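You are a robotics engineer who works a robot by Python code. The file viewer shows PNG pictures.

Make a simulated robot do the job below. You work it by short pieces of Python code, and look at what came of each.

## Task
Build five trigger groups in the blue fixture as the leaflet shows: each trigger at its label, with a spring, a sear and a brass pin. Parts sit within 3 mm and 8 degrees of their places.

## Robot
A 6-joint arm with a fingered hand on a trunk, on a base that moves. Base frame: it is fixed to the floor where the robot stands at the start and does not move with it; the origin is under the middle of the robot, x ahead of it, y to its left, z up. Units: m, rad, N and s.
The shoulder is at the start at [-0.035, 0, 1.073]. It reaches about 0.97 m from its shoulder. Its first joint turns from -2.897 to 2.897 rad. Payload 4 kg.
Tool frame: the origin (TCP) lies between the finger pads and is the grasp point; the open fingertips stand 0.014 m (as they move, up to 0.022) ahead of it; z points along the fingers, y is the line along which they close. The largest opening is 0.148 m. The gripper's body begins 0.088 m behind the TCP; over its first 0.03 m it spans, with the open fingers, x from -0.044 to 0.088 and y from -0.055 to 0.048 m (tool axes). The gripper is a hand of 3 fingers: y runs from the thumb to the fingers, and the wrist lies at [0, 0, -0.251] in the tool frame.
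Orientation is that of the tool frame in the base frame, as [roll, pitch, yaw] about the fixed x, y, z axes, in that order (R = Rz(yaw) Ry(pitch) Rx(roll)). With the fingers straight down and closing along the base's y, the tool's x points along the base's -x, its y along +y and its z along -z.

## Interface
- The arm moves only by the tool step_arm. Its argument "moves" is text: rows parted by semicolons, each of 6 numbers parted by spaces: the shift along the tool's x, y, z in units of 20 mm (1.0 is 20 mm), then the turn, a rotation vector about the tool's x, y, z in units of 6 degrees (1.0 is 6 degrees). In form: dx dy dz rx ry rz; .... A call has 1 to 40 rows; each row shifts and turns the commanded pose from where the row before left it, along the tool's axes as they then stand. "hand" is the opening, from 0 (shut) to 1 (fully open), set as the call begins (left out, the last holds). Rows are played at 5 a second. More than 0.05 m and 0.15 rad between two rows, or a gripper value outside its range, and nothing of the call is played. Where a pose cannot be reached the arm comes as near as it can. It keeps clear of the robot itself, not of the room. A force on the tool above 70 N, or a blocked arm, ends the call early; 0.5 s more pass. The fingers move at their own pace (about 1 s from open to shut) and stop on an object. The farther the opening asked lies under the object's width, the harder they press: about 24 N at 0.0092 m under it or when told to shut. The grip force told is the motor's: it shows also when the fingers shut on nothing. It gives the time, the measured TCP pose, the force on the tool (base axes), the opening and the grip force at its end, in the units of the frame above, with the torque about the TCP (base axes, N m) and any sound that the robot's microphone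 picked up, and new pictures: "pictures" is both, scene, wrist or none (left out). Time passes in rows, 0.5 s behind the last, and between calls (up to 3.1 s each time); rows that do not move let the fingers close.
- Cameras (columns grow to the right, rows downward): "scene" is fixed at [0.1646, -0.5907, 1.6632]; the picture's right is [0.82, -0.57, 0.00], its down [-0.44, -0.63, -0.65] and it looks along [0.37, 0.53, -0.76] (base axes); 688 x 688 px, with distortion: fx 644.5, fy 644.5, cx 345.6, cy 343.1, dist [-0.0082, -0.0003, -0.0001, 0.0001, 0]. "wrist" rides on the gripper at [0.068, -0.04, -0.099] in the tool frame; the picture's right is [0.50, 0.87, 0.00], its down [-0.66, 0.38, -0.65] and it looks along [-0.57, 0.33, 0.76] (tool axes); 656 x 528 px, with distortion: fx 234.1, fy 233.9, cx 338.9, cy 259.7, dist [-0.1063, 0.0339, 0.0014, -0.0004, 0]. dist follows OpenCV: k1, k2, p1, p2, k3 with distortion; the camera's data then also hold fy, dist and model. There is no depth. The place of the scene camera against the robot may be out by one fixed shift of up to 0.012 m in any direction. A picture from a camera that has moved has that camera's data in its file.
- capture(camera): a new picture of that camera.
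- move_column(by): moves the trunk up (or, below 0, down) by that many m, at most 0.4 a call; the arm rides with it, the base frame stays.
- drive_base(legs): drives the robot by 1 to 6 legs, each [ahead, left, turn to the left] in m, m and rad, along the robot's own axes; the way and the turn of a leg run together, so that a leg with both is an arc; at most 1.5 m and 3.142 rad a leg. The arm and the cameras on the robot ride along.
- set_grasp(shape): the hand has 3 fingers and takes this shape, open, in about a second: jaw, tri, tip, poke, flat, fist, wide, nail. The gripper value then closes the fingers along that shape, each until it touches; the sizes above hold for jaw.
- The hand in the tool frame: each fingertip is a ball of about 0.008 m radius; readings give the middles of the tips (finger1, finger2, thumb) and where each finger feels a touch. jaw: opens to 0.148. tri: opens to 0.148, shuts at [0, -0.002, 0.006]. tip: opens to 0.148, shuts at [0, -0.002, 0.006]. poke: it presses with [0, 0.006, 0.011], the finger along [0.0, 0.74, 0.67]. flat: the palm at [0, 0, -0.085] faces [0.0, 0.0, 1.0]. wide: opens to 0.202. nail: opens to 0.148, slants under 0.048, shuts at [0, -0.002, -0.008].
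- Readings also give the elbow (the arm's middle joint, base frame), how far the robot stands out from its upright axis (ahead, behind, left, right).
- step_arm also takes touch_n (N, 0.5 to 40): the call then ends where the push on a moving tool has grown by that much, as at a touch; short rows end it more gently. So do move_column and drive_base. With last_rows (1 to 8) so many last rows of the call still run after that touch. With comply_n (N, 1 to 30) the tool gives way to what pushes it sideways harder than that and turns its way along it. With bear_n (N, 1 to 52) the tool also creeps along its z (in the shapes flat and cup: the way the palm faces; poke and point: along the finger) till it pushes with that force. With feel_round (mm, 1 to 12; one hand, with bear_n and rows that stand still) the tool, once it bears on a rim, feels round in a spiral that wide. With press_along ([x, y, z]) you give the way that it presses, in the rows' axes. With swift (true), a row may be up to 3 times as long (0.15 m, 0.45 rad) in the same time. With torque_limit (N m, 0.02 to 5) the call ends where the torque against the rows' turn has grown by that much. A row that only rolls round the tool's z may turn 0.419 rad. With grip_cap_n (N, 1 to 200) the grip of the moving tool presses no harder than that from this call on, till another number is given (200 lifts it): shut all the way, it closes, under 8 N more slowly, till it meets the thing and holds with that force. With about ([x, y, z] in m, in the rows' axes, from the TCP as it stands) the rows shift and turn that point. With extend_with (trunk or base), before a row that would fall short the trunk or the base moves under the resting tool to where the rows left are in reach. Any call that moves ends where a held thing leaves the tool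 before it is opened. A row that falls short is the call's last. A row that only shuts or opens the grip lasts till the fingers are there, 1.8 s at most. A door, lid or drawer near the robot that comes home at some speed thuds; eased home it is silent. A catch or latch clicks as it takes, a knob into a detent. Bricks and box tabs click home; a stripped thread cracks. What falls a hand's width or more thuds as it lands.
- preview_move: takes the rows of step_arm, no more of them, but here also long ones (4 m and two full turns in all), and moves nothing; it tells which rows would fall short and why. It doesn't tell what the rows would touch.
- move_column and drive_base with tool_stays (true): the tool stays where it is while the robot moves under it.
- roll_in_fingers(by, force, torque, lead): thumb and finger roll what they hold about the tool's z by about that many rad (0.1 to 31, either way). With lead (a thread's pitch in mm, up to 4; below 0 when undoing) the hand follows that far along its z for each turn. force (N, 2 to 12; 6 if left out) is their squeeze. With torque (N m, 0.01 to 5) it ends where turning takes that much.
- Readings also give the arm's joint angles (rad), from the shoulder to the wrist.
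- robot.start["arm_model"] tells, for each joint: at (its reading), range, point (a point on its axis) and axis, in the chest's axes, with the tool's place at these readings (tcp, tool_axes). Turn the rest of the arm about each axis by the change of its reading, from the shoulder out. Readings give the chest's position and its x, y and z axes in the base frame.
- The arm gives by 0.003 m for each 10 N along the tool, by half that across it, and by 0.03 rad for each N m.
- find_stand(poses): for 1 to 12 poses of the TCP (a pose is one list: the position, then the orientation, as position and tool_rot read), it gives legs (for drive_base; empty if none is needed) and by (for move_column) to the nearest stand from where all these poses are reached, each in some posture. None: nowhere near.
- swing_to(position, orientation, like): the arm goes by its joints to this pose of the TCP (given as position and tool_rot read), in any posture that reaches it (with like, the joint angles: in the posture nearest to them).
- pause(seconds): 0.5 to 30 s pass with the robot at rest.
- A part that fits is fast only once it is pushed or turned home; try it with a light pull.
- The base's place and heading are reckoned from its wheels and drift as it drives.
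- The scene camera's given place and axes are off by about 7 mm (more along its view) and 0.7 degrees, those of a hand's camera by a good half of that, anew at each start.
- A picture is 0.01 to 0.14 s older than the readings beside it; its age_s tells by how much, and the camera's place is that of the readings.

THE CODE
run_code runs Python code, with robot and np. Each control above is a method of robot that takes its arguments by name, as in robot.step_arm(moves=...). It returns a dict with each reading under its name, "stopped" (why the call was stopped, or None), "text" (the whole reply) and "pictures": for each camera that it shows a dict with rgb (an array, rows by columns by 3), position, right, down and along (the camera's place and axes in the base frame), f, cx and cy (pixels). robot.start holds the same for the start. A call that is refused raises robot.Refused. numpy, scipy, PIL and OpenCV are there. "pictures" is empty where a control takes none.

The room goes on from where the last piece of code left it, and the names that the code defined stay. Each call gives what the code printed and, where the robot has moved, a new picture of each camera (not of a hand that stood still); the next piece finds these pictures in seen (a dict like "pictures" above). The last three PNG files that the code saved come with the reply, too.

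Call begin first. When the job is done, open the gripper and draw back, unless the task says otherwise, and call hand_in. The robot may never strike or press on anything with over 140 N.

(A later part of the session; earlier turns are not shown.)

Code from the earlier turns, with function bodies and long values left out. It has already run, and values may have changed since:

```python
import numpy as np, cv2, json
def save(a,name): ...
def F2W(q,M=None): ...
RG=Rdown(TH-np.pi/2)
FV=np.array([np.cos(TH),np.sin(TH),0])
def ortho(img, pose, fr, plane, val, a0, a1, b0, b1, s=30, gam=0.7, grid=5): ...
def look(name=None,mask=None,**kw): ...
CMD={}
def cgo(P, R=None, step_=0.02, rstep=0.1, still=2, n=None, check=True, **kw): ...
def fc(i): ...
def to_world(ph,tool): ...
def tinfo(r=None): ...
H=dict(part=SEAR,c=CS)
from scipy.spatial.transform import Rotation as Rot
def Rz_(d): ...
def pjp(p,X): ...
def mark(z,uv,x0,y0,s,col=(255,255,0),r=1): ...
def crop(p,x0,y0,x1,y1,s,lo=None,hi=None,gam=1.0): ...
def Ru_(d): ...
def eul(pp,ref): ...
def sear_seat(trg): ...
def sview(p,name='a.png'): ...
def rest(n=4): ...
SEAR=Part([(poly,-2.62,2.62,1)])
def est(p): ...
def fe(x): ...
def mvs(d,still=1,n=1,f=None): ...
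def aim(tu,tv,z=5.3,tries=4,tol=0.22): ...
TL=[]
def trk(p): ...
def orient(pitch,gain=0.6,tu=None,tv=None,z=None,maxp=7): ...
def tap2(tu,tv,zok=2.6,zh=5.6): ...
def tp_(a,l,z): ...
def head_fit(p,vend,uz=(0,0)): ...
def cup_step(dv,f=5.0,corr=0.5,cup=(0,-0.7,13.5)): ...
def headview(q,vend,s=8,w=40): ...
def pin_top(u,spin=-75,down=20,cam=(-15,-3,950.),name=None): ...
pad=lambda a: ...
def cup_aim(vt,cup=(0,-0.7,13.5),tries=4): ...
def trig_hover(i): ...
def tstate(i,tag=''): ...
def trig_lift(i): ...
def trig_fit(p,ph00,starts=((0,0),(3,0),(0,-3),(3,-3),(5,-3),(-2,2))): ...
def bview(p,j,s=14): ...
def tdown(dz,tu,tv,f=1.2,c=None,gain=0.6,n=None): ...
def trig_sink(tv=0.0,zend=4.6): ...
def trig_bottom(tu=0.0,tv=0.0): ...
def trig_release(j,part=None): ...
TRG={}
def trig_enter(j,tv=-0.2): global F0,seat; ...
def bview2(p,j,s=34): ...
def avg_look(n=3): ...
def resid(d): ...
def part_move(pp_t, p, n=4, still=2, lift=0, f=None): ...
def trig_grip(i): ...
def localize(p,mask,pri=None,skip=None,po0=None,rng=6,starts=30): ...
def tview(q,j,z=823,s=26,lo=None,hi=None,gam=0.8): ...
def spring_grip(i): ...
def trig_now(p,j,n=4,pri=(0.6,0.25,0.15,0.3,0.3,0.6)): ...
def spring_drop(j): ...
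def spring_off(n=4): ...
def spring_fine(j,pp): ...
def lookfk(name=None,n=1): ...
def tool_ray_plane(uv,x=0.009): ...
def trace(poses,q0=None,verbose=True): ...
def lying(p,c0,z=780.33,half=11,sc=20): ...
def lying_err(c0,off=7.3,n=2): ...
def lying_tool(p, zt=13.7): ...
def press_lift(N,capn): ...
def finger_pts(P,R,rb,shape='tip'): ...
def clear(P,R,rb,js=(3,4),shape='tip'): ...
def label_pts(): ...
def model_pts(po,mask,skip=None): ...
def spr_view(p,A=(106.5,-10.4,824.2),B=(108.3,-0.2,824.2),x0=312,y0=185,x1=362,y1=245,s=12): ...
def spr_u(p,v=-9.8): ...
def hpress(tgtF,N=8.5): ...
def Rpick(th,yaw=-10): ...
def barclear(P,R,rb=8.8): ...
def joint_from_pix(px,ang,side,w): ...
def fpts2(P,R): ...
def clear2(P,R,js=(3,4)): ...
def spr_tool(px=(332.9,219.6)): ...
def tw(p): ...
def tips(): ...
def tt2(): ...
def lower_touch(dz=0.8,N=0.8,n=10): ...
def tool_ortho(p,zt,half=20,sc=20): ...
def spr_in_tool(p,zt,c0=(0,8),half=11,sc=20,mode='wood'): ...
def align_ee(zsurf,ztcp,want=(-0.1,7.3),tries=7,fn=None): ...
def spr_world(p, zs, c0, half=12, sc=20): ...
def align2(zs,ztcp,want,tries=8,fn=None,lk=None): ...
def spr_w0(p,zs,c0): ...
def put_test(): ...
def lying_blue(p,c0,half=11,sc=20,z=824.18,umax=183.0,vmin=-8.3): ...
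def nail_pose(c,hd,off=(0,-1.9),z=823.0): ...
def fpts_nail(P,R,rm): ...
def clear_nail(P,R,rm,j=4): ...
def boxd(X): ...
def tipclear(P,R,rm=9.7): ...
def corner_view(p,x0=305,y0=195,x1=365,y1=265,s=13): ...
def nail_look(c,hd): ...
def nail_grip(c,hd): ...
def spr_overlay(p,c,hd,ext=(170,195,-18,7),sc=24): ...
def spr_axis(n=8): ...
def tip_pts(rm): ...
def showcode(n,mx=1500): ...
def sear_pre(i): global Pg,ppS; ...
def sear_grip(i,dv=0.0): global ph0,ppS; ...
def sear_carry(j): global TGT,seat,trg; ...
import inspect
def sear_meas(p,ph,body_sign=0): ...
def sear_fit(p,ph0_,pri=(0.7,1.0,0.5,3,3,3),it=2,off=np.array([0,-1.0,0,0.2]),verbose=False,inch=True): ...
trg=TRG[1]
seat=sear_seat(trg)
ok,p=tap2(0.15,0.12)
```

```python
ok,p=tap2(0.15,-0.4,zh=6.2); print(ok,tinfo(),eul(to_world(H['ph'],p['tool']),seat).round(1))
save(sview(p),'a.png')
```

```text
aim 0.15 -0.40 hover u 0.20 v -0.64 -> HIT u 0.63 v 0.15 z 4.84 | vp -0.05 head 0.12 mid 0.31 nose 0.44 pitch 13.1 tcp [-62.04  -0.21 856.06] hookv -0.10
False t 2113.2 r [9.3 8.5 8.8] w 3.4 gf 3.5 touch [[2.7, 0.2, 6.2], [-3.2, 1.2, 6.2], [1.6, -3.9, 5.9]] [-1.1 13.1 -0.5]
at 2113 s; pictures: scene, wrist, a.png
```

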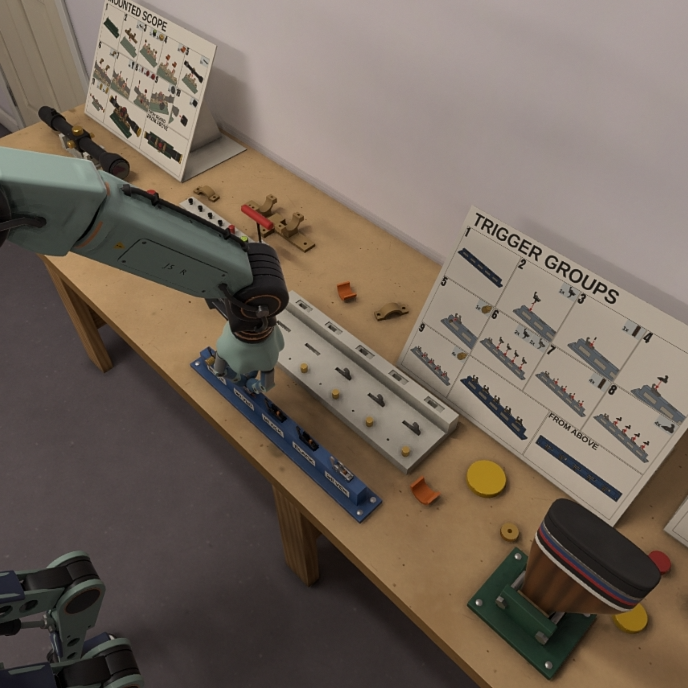

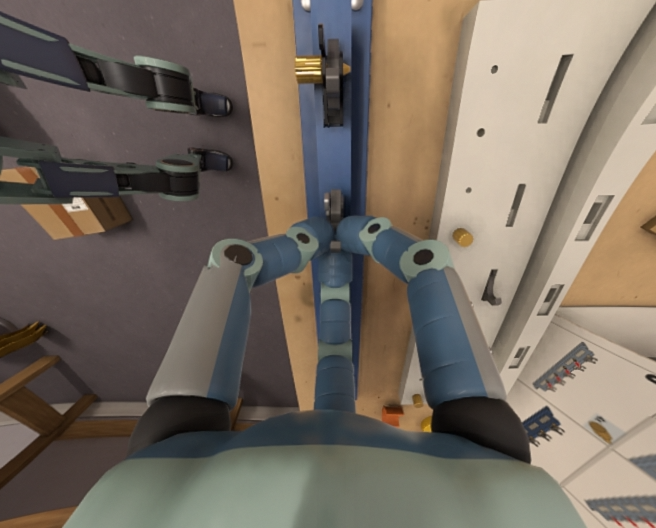

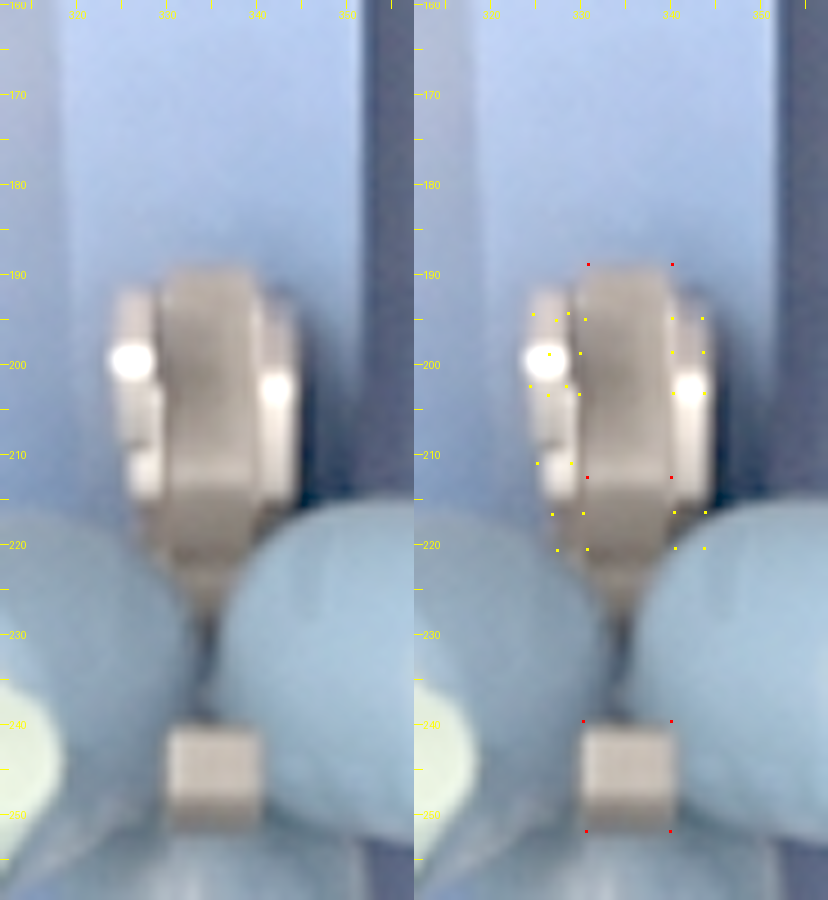

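```python
for t_ in TL: print(t_[0],t_[1],'| hov z %.2f'%t_[2]['z'],t_[4],fe(t_[3]))
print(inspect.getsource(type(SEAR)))
print({k:(v if not hasattr(v,'shape') or v.size<80 else v.shape) for k,v in SEAR.__dict__.items() if not isinstance(v,list)})
print(rest(3),tinfo())
```

```text
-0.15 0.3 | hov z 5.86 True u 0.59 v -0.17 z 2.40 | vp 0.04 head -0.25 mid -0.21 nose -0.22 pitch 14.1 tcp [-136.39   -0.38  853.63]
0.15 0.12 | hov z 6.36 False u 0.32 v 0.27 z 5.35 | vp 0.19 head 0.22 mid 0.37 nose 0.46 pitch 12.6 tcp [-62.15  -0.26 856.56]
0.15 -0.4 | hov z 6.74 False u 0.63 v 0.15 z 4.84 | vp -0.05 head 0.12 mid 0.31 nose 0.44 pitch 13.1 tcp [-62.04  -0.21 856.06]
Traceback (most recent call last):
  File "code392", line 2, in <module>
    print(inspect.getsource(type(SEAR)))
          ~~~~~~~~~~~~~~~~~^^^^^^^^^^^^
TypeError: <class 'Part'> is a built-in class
at 2113 s; pictures: none, as the robot has not moved
```

```python
import linecache,re
ks=sorted([k for k in linecache.cache if k.startswith('code')],key=lambda k:int(k[4:]))
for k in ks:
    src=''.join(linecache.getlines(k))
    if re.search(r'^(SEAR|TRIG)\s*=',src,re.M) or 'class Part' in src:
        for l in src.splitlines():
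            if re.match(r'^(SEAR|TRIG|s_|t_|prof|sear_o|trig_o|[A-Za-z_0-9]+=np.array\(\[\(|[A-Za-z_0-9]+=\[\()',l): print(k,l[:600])
print(rest(3),tinfo())
```

```text
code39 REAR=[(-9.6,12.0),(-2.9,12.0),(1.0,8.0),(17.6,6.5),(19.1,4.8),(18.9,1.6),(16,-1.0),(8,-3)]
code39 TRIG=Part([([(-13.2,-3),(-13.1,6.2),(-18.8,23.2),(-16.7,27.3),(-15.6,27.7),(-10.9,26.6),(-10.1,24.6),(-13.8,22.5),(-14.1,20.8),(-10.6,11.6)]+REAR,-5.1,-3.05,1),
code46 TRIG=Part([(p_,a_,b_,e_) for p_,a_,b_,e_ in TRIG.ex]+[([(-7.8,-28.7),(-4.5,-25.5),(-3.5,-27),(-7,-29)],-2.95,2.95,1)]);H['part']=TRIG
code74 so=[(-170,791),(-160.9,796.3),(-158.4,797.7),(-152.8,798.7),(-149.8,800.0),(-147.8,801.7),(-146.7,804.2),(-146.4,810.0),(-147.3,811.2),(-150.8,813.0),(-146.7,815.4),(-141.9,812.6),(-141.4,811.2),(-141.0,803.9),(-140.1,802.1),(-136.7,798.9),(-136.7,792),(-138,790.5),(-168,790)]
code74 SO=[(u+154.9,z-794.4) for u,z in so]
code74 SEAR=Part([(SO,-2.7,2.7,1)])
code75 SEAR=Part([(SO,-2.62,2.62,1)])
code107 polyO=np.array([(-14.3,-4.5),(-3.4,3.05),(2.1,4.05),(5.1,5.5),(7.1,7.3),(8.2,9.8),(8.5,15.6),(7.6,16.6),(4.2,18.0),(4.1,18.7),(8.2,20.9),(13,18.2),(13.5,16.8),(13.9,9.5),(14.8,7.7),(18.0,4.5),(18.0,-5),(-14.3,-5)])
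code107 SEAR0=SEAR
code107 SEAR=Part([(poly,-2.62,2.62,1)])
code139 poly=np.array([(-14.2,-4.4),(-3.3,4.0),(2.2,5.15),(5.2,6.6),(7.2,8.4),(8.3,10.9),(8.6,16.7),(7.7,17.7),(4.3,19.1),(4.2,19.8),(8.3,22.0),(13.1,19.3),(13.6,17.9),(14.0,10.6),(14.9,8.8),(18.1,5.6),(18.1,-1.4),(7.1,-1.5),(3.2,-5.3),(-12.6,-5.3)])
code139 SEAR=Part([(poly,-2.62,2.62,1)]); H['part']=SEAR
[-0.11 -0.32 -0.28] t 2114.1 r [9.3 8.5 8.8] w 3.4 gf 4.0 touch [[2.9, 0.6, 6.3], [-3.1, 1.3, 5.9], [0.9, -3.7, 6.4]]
at 2114 s; pictures: scene, wrist
```

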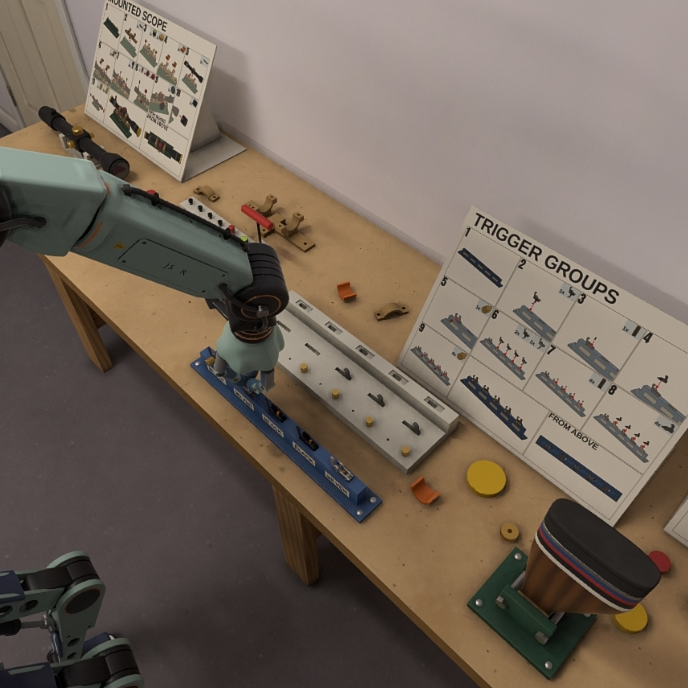

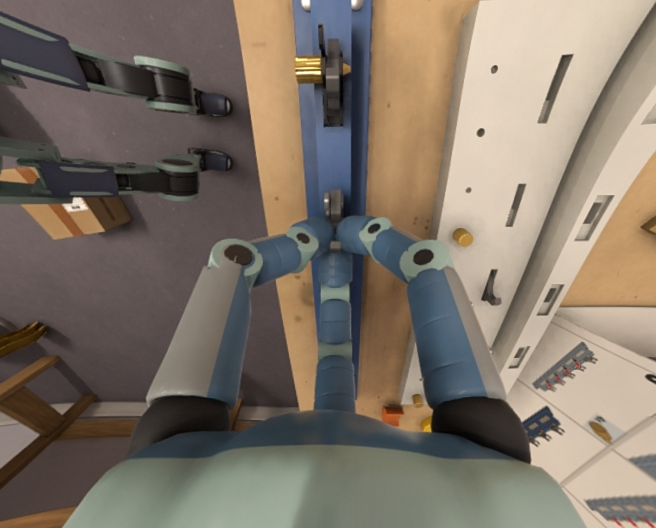

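```python
def probe(tu,tv,zh=6.0,fmax=1.3,dz=0.6,zend=1.9,nmax=10):
    x=aim(tu,tv,z=zh,tries=3,tol=0.25); f0=rest(5); print('hover',fe(x),f0)
    for k in range(nmax):
        d=(np.clip(tu-x['u'],-0.5,0.5)*0.5,np.clip(tv-x['v'],-0.5,0.5)*0.5,-dz)
        ok=mvs(d,still=0,n=1,f=3.0); f=rest(4)-f0; p=look(); x=est(p)
        print(' ',ok,'u %.2f v %.2f z %.2f pitch %.1f tcpz %.2f'%(x['u'],x['v'],x['z'],x['pitch'],x['tcp'][2]),f.round(2))
        if x['z']<zend: return True,p
        if f[2]>fmax or not ok: return False,p
    return False,p
ok,p=probe(0.15,-0.1); save(sview(p),'a.png')
```

```text
hover u 0.09 v 0.01 z 6.18 | vp 0.14 head -0.17 mid 0.11 nose 0.23 pitch 13.6 tcp [-62.42  -0.45 857.37] [-0.16 -0.4  -0.13]
  True u 0.27 v -0.01 z 6.27 pitch 13.4 tcpz 857.47 [0.3  0.4  0.08]
  True u 0.20 v 0.02 z 5.06 pitch 13.5 tcpz 856.27 [0.17 0.16 0.17]
  True u 0.31 v 0.04 z 5.10 pitch 13.3 tcpz 856.26 [ 0.21  0.63 -0.08]
  True u 0.48 v 0.01 z 4.56 pitch 13.0 tcpz 855.78 [0.22 0.75 1.52]
at 2122 s; pictures: scene, wrist, a.png
```

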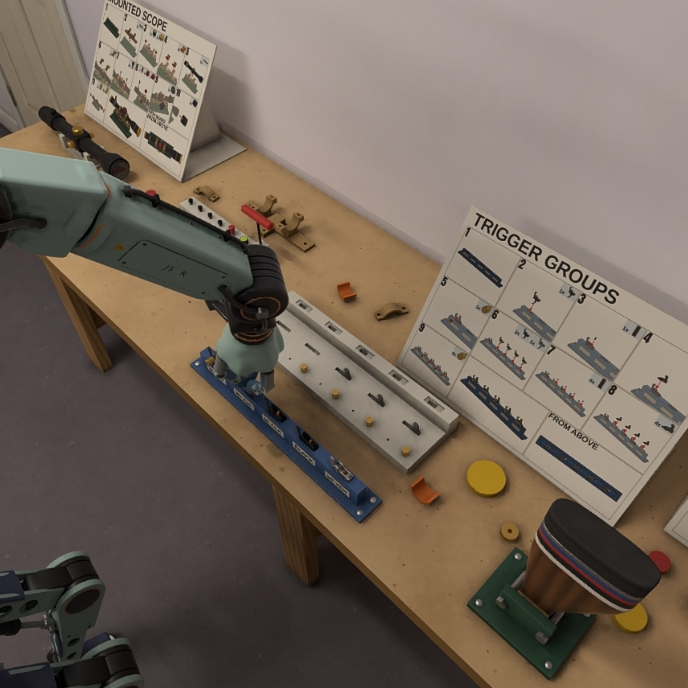

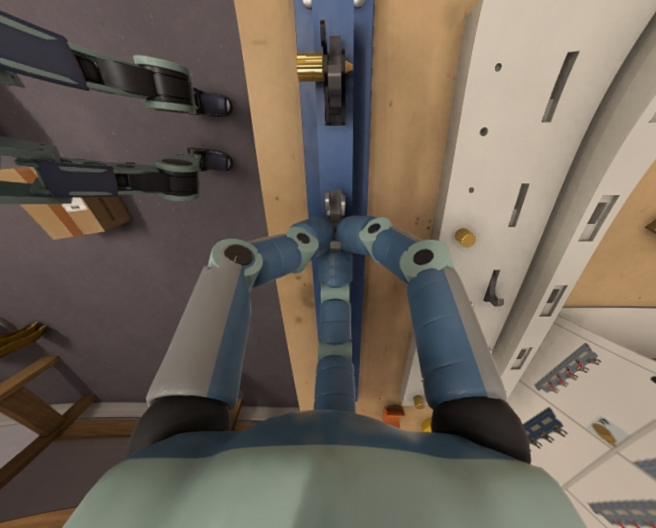

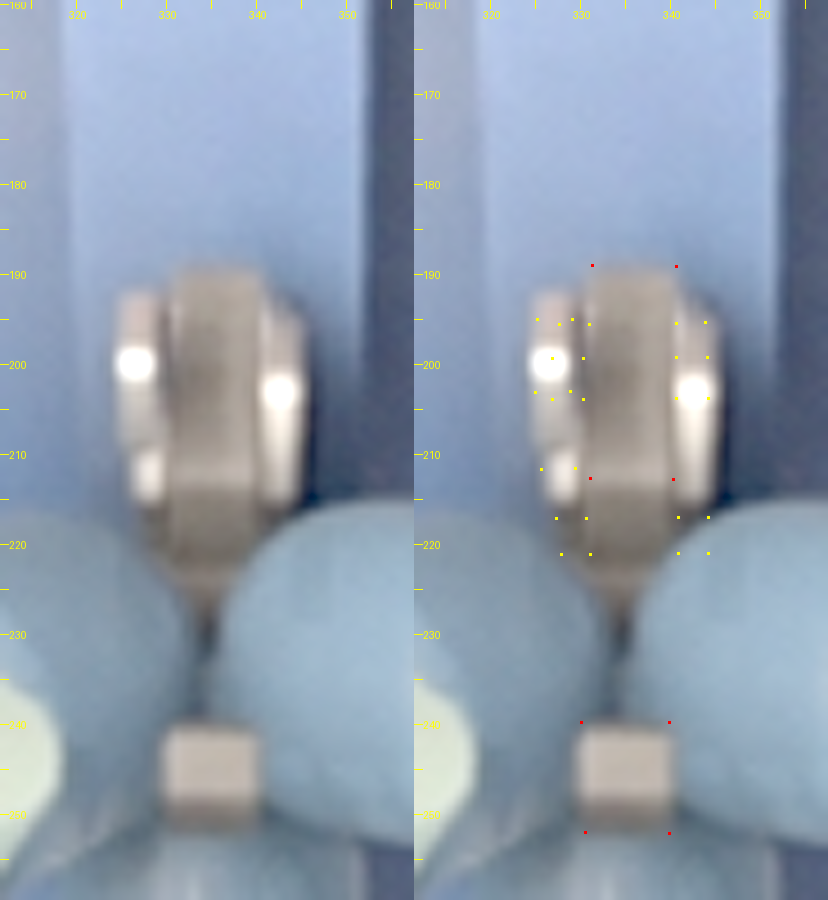

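```python
mvs((0,0,1.8),still=0)
for tu,tv in [(-0.55,-0.1),(-1.1,-0.1)]:
    ok,p=tap2(tu,tv,zok=3.3,zh=6.3)
    if ok: break
print(ok,tinfo()); save(sview(p),'a.png')
```

```text
aim -0.55 -0.10 hover u -0.38 v 0.55 -> HIT u -0.95 v 0.12 z 3.74 | vp 0.30 head -0.15 mid 0.26 nose 0.43 pitch 12.9 tcp [-63.68  -0.45 854.97] hookv 0.10
aim -1.10 -0.10 hover u -1.01 v 0.12 -> HIT u -0.91 v -0.17 z 3.46 | vp -0.45 head -0.16 mid 0.01 nose 0.14 pitch 13.2 tcp [-63.6   -0.35 854.64] hookv 0.18
False t 2128.7 r [9.3 8.5 8.8] w 3.4 gf 4.1 touch [[3.0, 0.4, 5.1], [-3.6, 2.5, 5.6], [0.9, -4.5, 6.4]]
at 2129 s; pictures: scene, wrist, a.png
```

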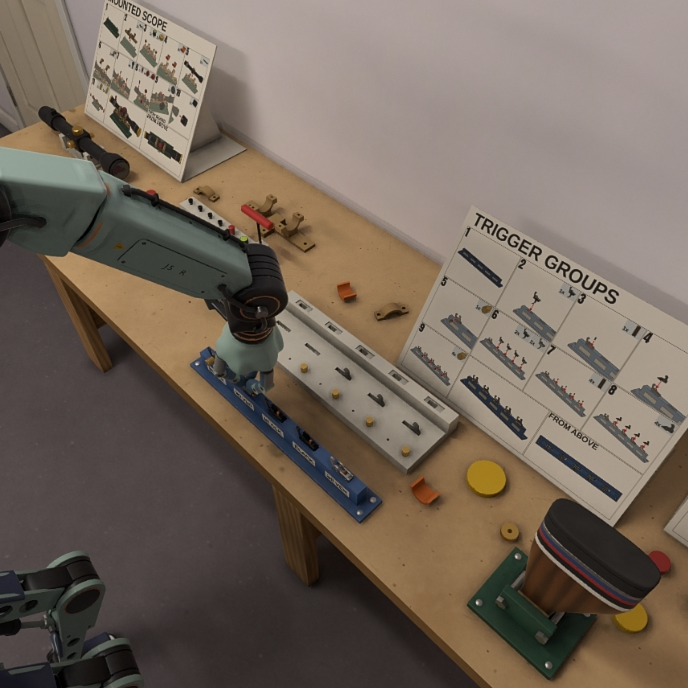

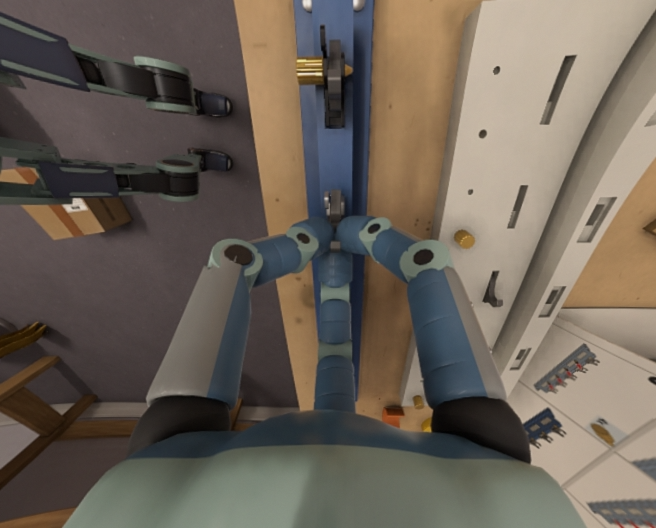

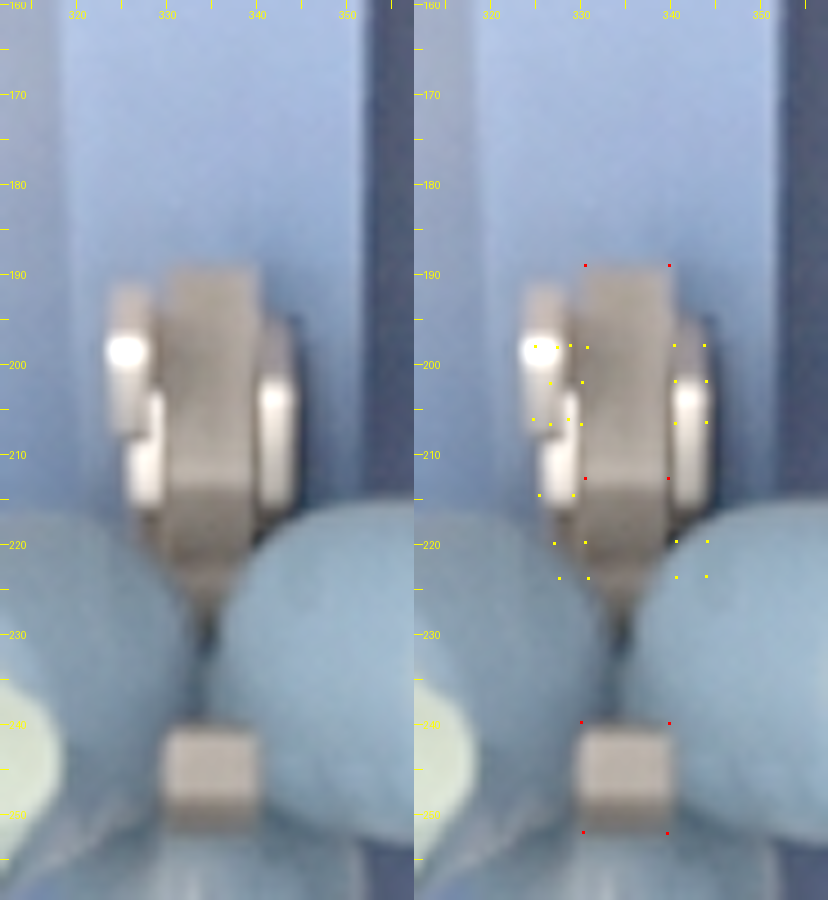

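```python
print(rest(3)); p=avg_look(3); print(fe(est(p)),tinfo()); save(sview(p),'a.png')
```

```text
[-0.12  0.04  0.06]
u -0.93 v 0.07 z 5.02 | vp -0.08 head -0.12 mid 0.37 nose 0.64 pitch 13.2 tcp [-63.56  -0.28 856.23] t 2129.6 r [9.3 8.5 8.8] w 3.4 gf 3.9 touch [[3.6, 1.4, 6.2], [-3.1, 1.9, 6.2], [1.1, -3.8, 6.1]]
at 2130 s; pictures: scene, wrist, a.png
```

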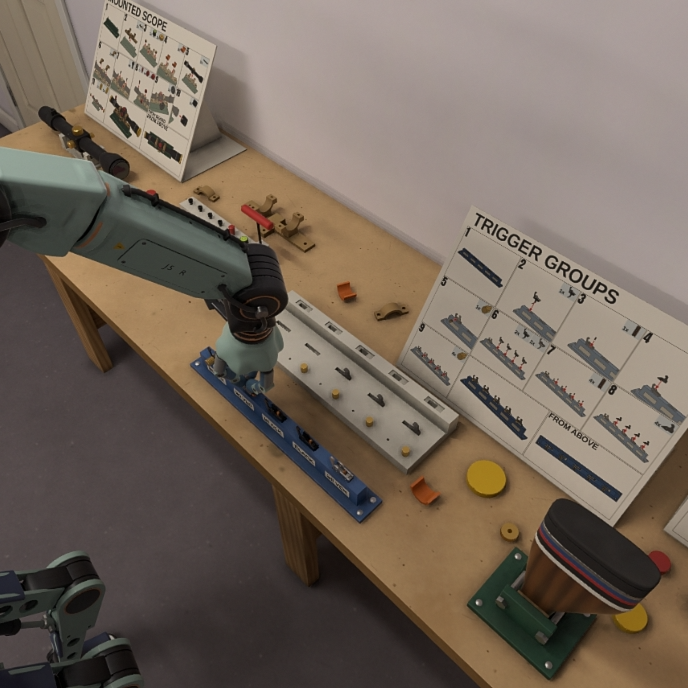

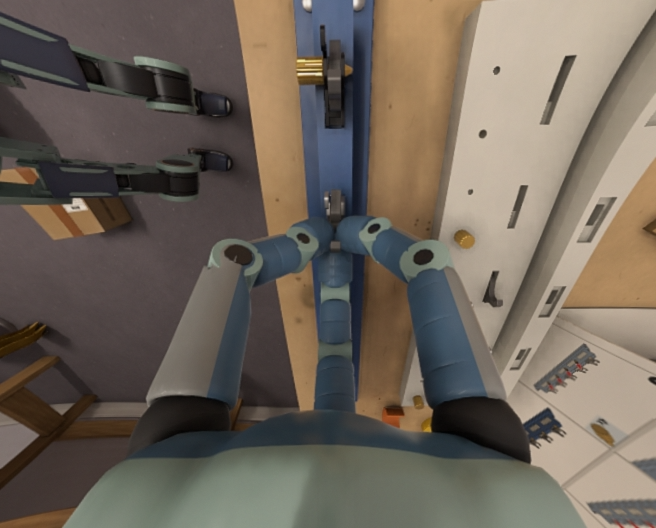

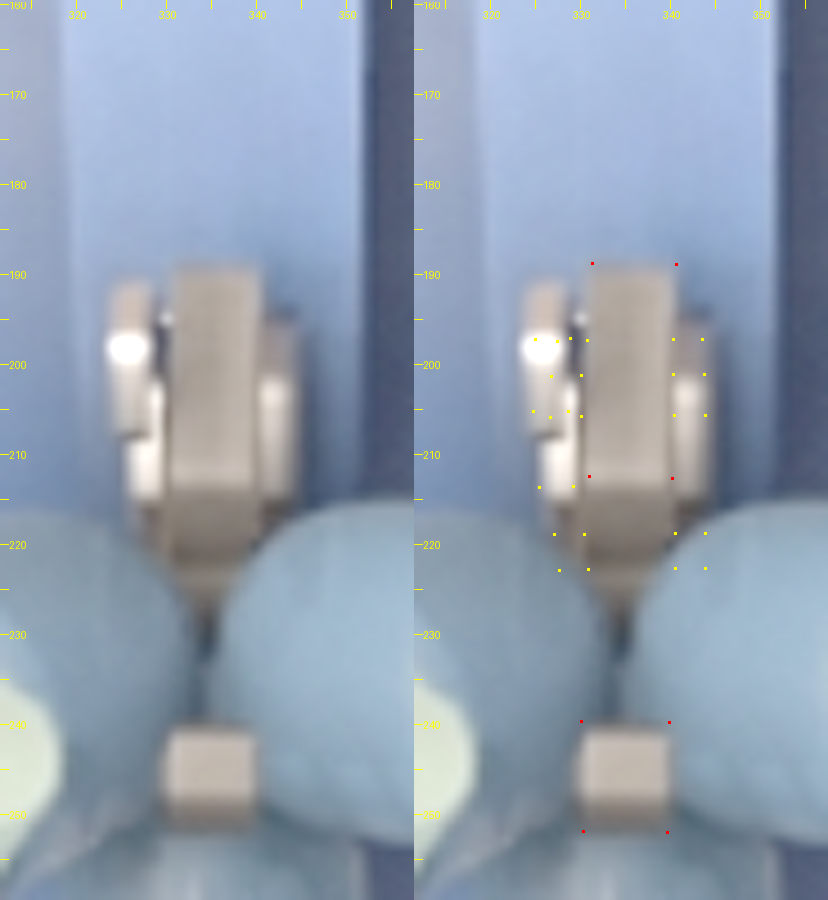

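```python
def tv_(p):
    z=crop(p,312,170,358,260,7,lo=5,hi=170,gam=0.6)
    pts=np.array([trg[0]@np.array([u,v,zz])/1000+trg[1] for u,zz in [(-13.2,0),(-13.1,9.5),(-11,12),(-2.9,12),(1,8)] for v in (-5.1,-3.05,3.05,5.1)]+[trg[0]@np.array([u,v,zz])/1000+trg[1] for u,zz in [(-18.8,23.2),(-15.6,27.7),(-10.1,24.6)] for v in (-5.1,-3.05)])
    return mark(z,pjp(p,pts),312,170,7,r=2)
ims=[]
for k in range(4):
    ok=mvs((0,0,2.0),still=2,n=2,f=2.0); p=avg_look(2); x=est(p); print(ok,fe(x),eul(to_world(H['ph'],p['tool']),seat).round(1)); ims.append(tv_(p))
save(np.hstack(ims),'a.png')
```

```text
True u -1.21 v -0.25 z 7.12 | vp -0.44 head -0.42 mid 0.04 nose 0.30 pitch 13.2 tcp [-63.86  -0.57 858.34] [-1.6 13.2 -0.1]
True u -1.43 v -0.15 z 8.92 | vp -0.14 head -0.43 mid 0.12 nose 0.39 pitch 13.4 tcp [-64.01  -0.59 860.13] [-1.1 13.4  0.7]
True u -1.32 v -0.21 z 11.80 | vp -0.19 head -0.42 mid -0.00 nose 0.20 pitch 13.5 tcp [-63.86  -0.61 862.99] [-0.8 13.5  0.6]
True u -1.49 v -0.19 z 12.69 | vp -0.21 head -0.39 mid 0.01 nose 0.21 pitch 13.4 tcp [-64.04  -0.59 863.89] [-0.9 13.4  0.4]
at 2134 s; pictures: scene, wrist, a.png
```

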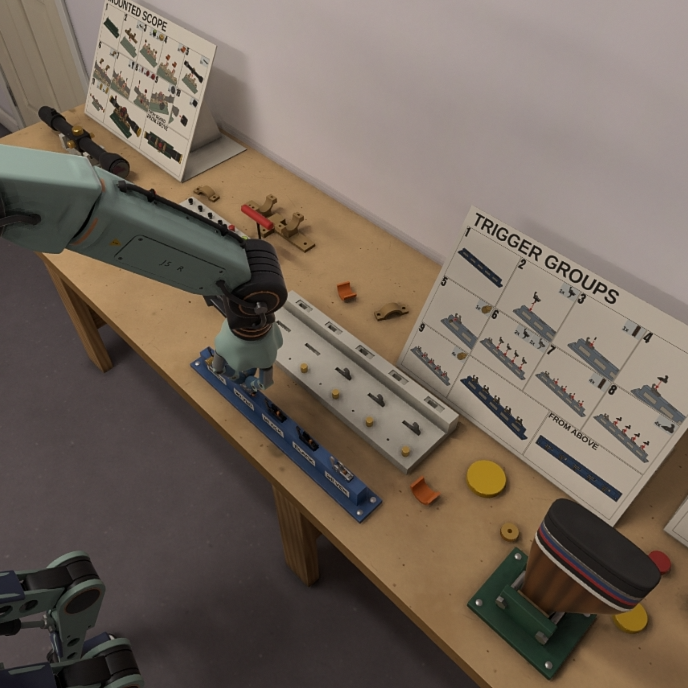

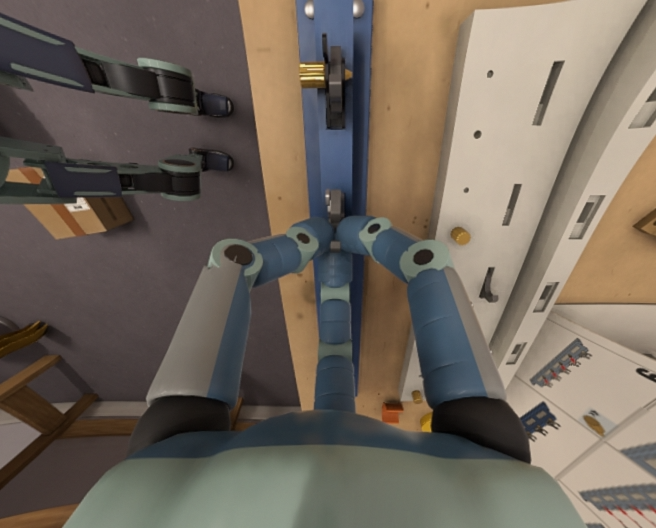

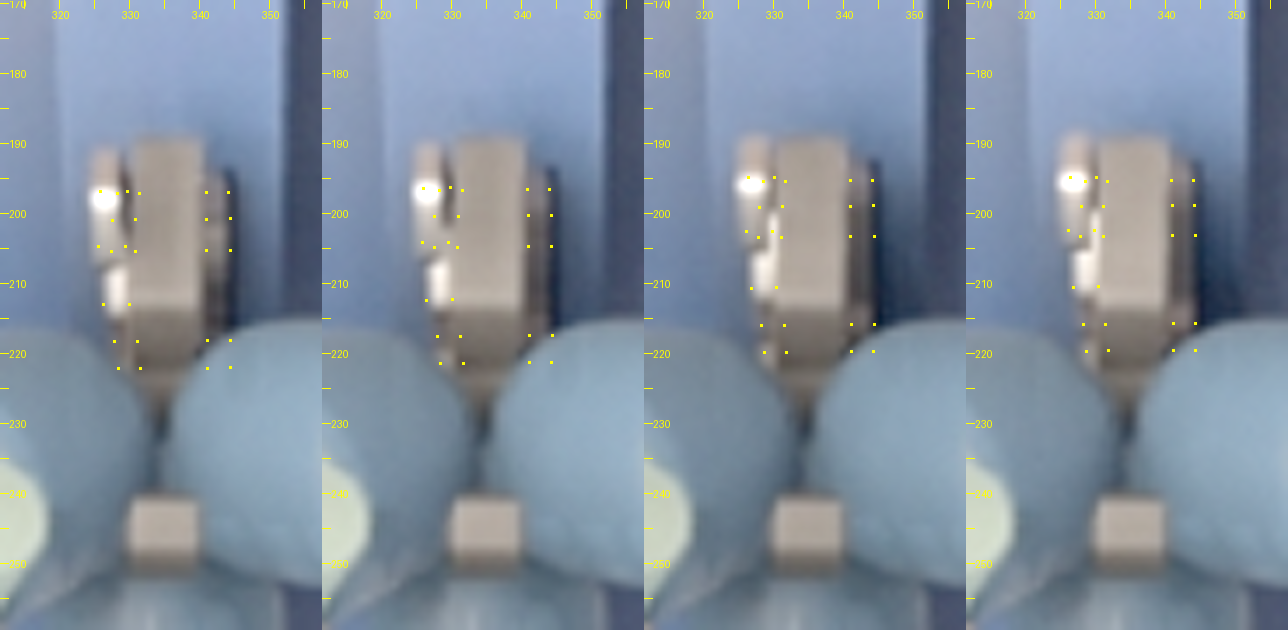

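```python
ok=mvs((0,0.2,22),still=0,n=5,f=2.0); print(ok)
RHOLD=CMD['R'].copy(); PHOLD=CMD['P'].copy()
Rside=Ru_(18)@Rz_(60)@RG
print(np.degrees(Rot.from_matrix(Rside@RHOLD.T).magnitude()))
cgo(F2W((fc(1)-6,35,892)),Rside,step_=0.01,rstep=0.06,still=2)
p=avg_look(3); print(tinfo(),p['q'])
```

```text
True
94.56750168587293
t 2141.1 r [9.3 8.5 8.8] w 3.4 gf 4.2 touch [[2.7, 1.0, 5.8], [-2.9, 1.3, 5.6], [0.6, -3.5, 5.4]] {'n': 724, 'inl': 0.9, 'd': [-0.9, -0.9, 0.0, -0.6, 0.5, -0.8], 'sd': [0.09, 0.14, 0.12]}
at 2141 s; pictures: scene, wrist
```

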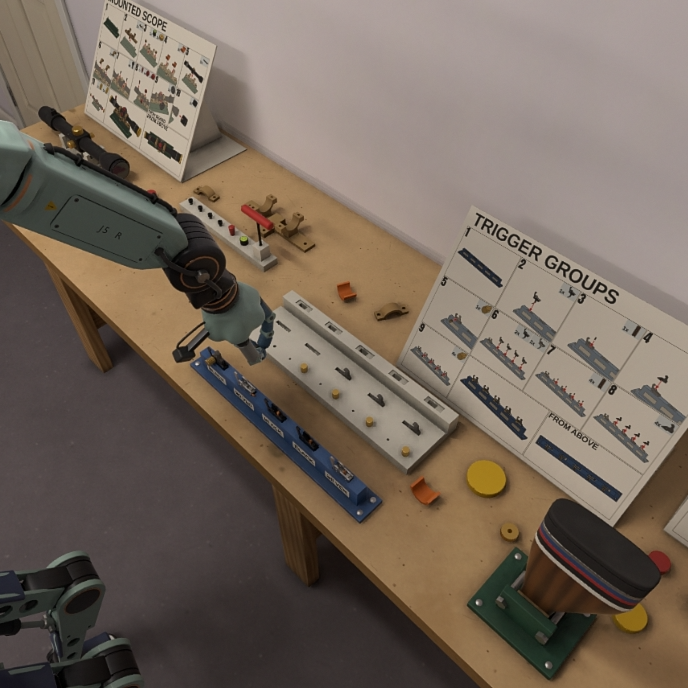

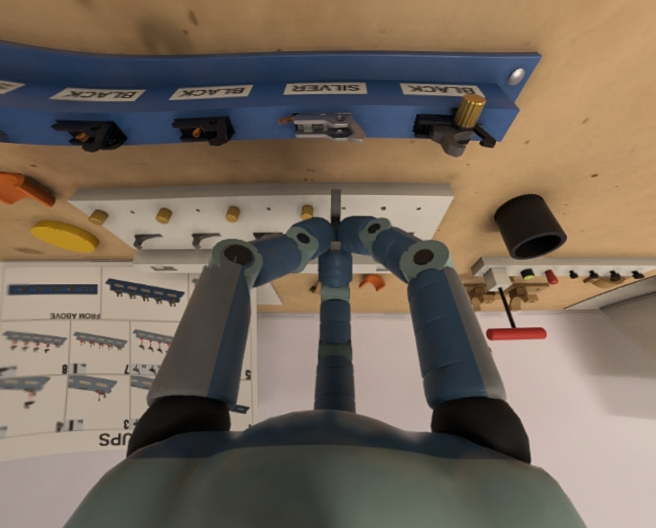

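```python
a=ortho(p['rgb'],p['pose'],F2W,'v',-5.1,fc(1)-30,fc(1)+40,812,868,s=14)
z=crop(p,265,95,380,155,9,lo=5,hi=200,gam=0.7)[::-1,::-1]
save(a,'a.png'); save(np.ascontiguousarray(z),'b.png')
```

```text
at 2141 s; pictures: a.png, b.png
```

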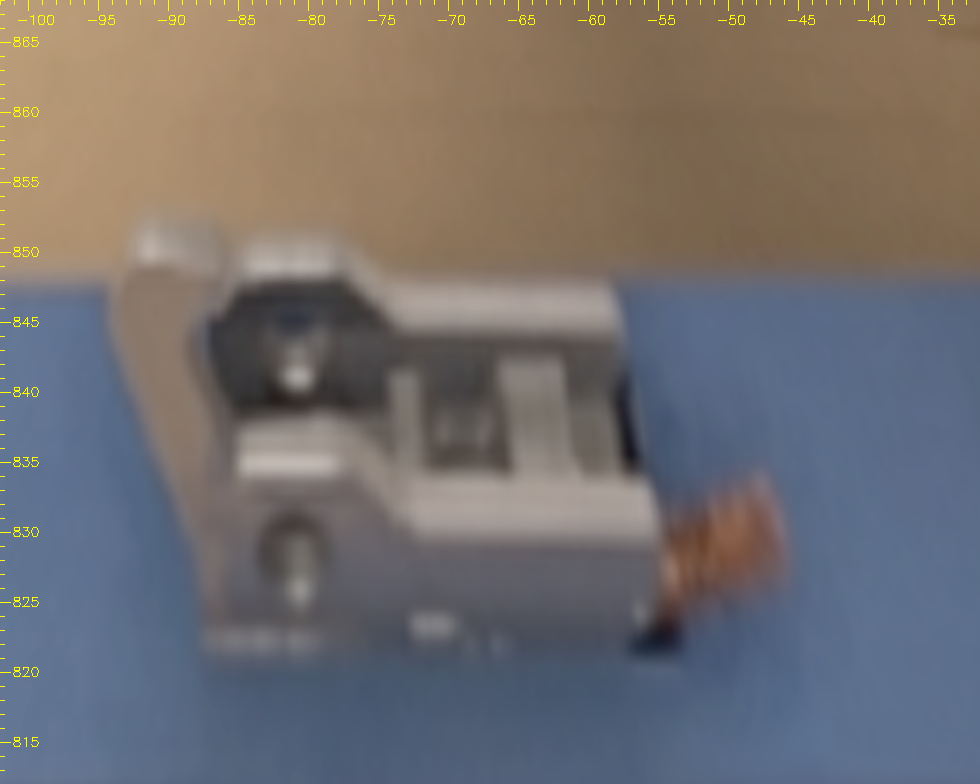

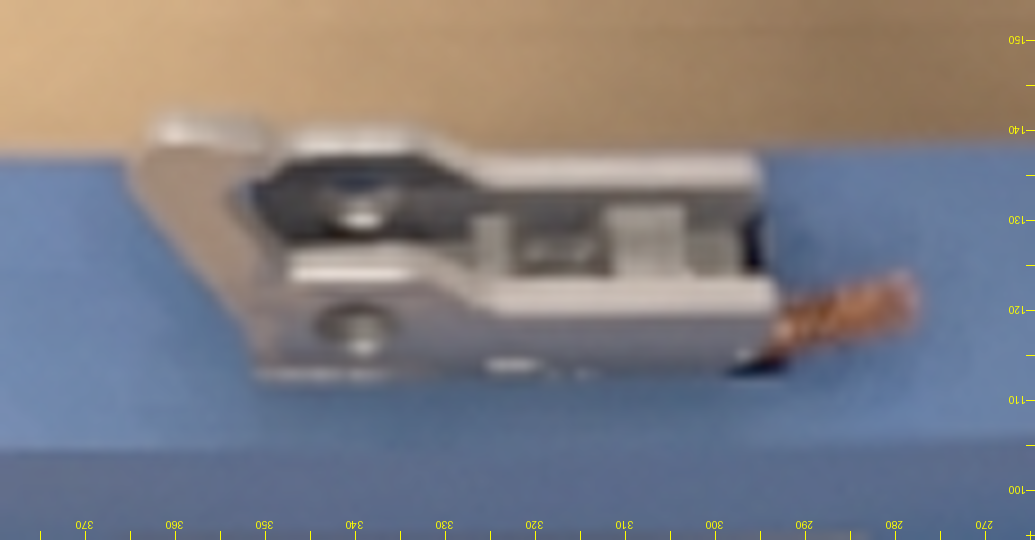

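```python
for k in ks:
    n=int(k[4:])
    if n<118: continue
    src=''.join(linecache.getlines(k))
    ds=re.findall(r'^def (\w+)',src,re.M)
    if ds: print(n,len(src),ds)
print(ks[-1])
```

```text
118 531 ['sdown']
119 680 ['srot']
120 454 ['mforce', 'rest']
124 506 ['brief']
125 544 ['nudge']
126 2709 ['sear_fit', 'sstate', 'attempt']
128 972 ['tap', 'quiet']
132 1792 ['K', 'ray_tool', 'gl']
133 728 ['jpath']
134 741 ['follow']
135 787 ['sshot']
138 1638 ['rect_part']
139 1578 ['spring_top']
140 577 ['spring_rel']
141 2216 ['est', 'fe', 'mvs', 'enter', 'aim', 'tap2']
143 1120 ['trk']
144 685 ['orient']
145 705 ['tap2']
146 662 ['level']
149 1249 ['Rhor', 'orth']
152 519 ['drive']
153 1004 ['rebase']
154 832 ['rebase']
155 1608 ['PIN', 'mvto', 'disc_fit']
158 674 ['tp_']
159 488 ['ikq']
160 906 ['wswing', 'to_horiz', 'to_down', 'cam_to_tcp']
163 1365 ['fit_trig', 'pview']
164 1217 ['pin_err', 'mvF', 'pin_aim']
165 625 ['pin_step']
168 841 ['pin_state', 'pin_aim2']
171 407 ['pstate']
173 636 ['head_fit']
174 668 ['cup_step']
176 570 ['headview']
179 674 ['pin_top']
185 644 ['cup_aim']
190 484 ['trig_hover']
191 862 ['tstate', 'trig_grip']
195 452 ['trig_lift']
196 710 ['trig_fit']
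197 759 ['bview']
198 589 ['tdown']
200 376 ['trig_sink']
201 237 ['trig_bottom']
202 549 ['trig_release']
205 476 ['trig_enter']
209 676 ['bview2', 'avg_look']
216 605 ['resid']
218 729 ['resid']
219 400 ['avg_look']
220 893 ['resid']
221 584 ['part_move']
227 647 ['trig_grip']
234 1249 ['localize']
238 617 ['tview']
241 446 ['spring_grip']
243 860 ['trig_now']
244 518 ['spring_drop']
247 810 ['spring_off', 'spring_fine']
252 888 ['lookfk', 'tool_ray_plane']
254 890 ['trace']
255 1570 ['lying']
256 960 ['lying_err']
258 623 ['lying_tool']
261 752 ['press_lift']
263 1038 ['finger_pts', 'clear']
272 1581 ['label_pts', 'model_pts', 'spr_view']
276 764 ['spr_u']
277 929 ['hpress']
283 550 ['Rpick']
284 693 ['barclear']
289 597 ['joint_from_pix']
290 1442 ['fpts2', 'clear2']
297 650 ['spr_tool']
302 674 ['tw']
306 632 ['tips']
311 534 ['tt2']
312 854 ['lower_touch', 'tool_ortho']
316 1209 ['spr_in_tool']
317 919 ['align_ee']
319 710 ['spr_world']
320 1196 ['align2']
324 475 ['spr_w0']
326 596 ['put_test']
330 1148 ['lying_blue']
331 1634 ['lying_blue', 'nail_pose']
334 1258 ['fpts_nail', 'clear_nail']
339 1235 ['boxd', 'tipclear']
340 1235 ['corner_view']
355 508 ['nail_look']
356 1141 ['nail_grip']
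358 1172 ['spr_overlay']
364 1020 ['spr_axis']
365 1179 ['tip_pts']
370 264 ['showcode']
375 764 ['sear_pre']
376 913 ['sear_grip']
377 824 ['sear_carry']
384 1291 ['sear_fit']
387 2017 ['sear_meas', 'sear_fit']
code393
at 2141 s; pictures: none, as the robot has not moved
```

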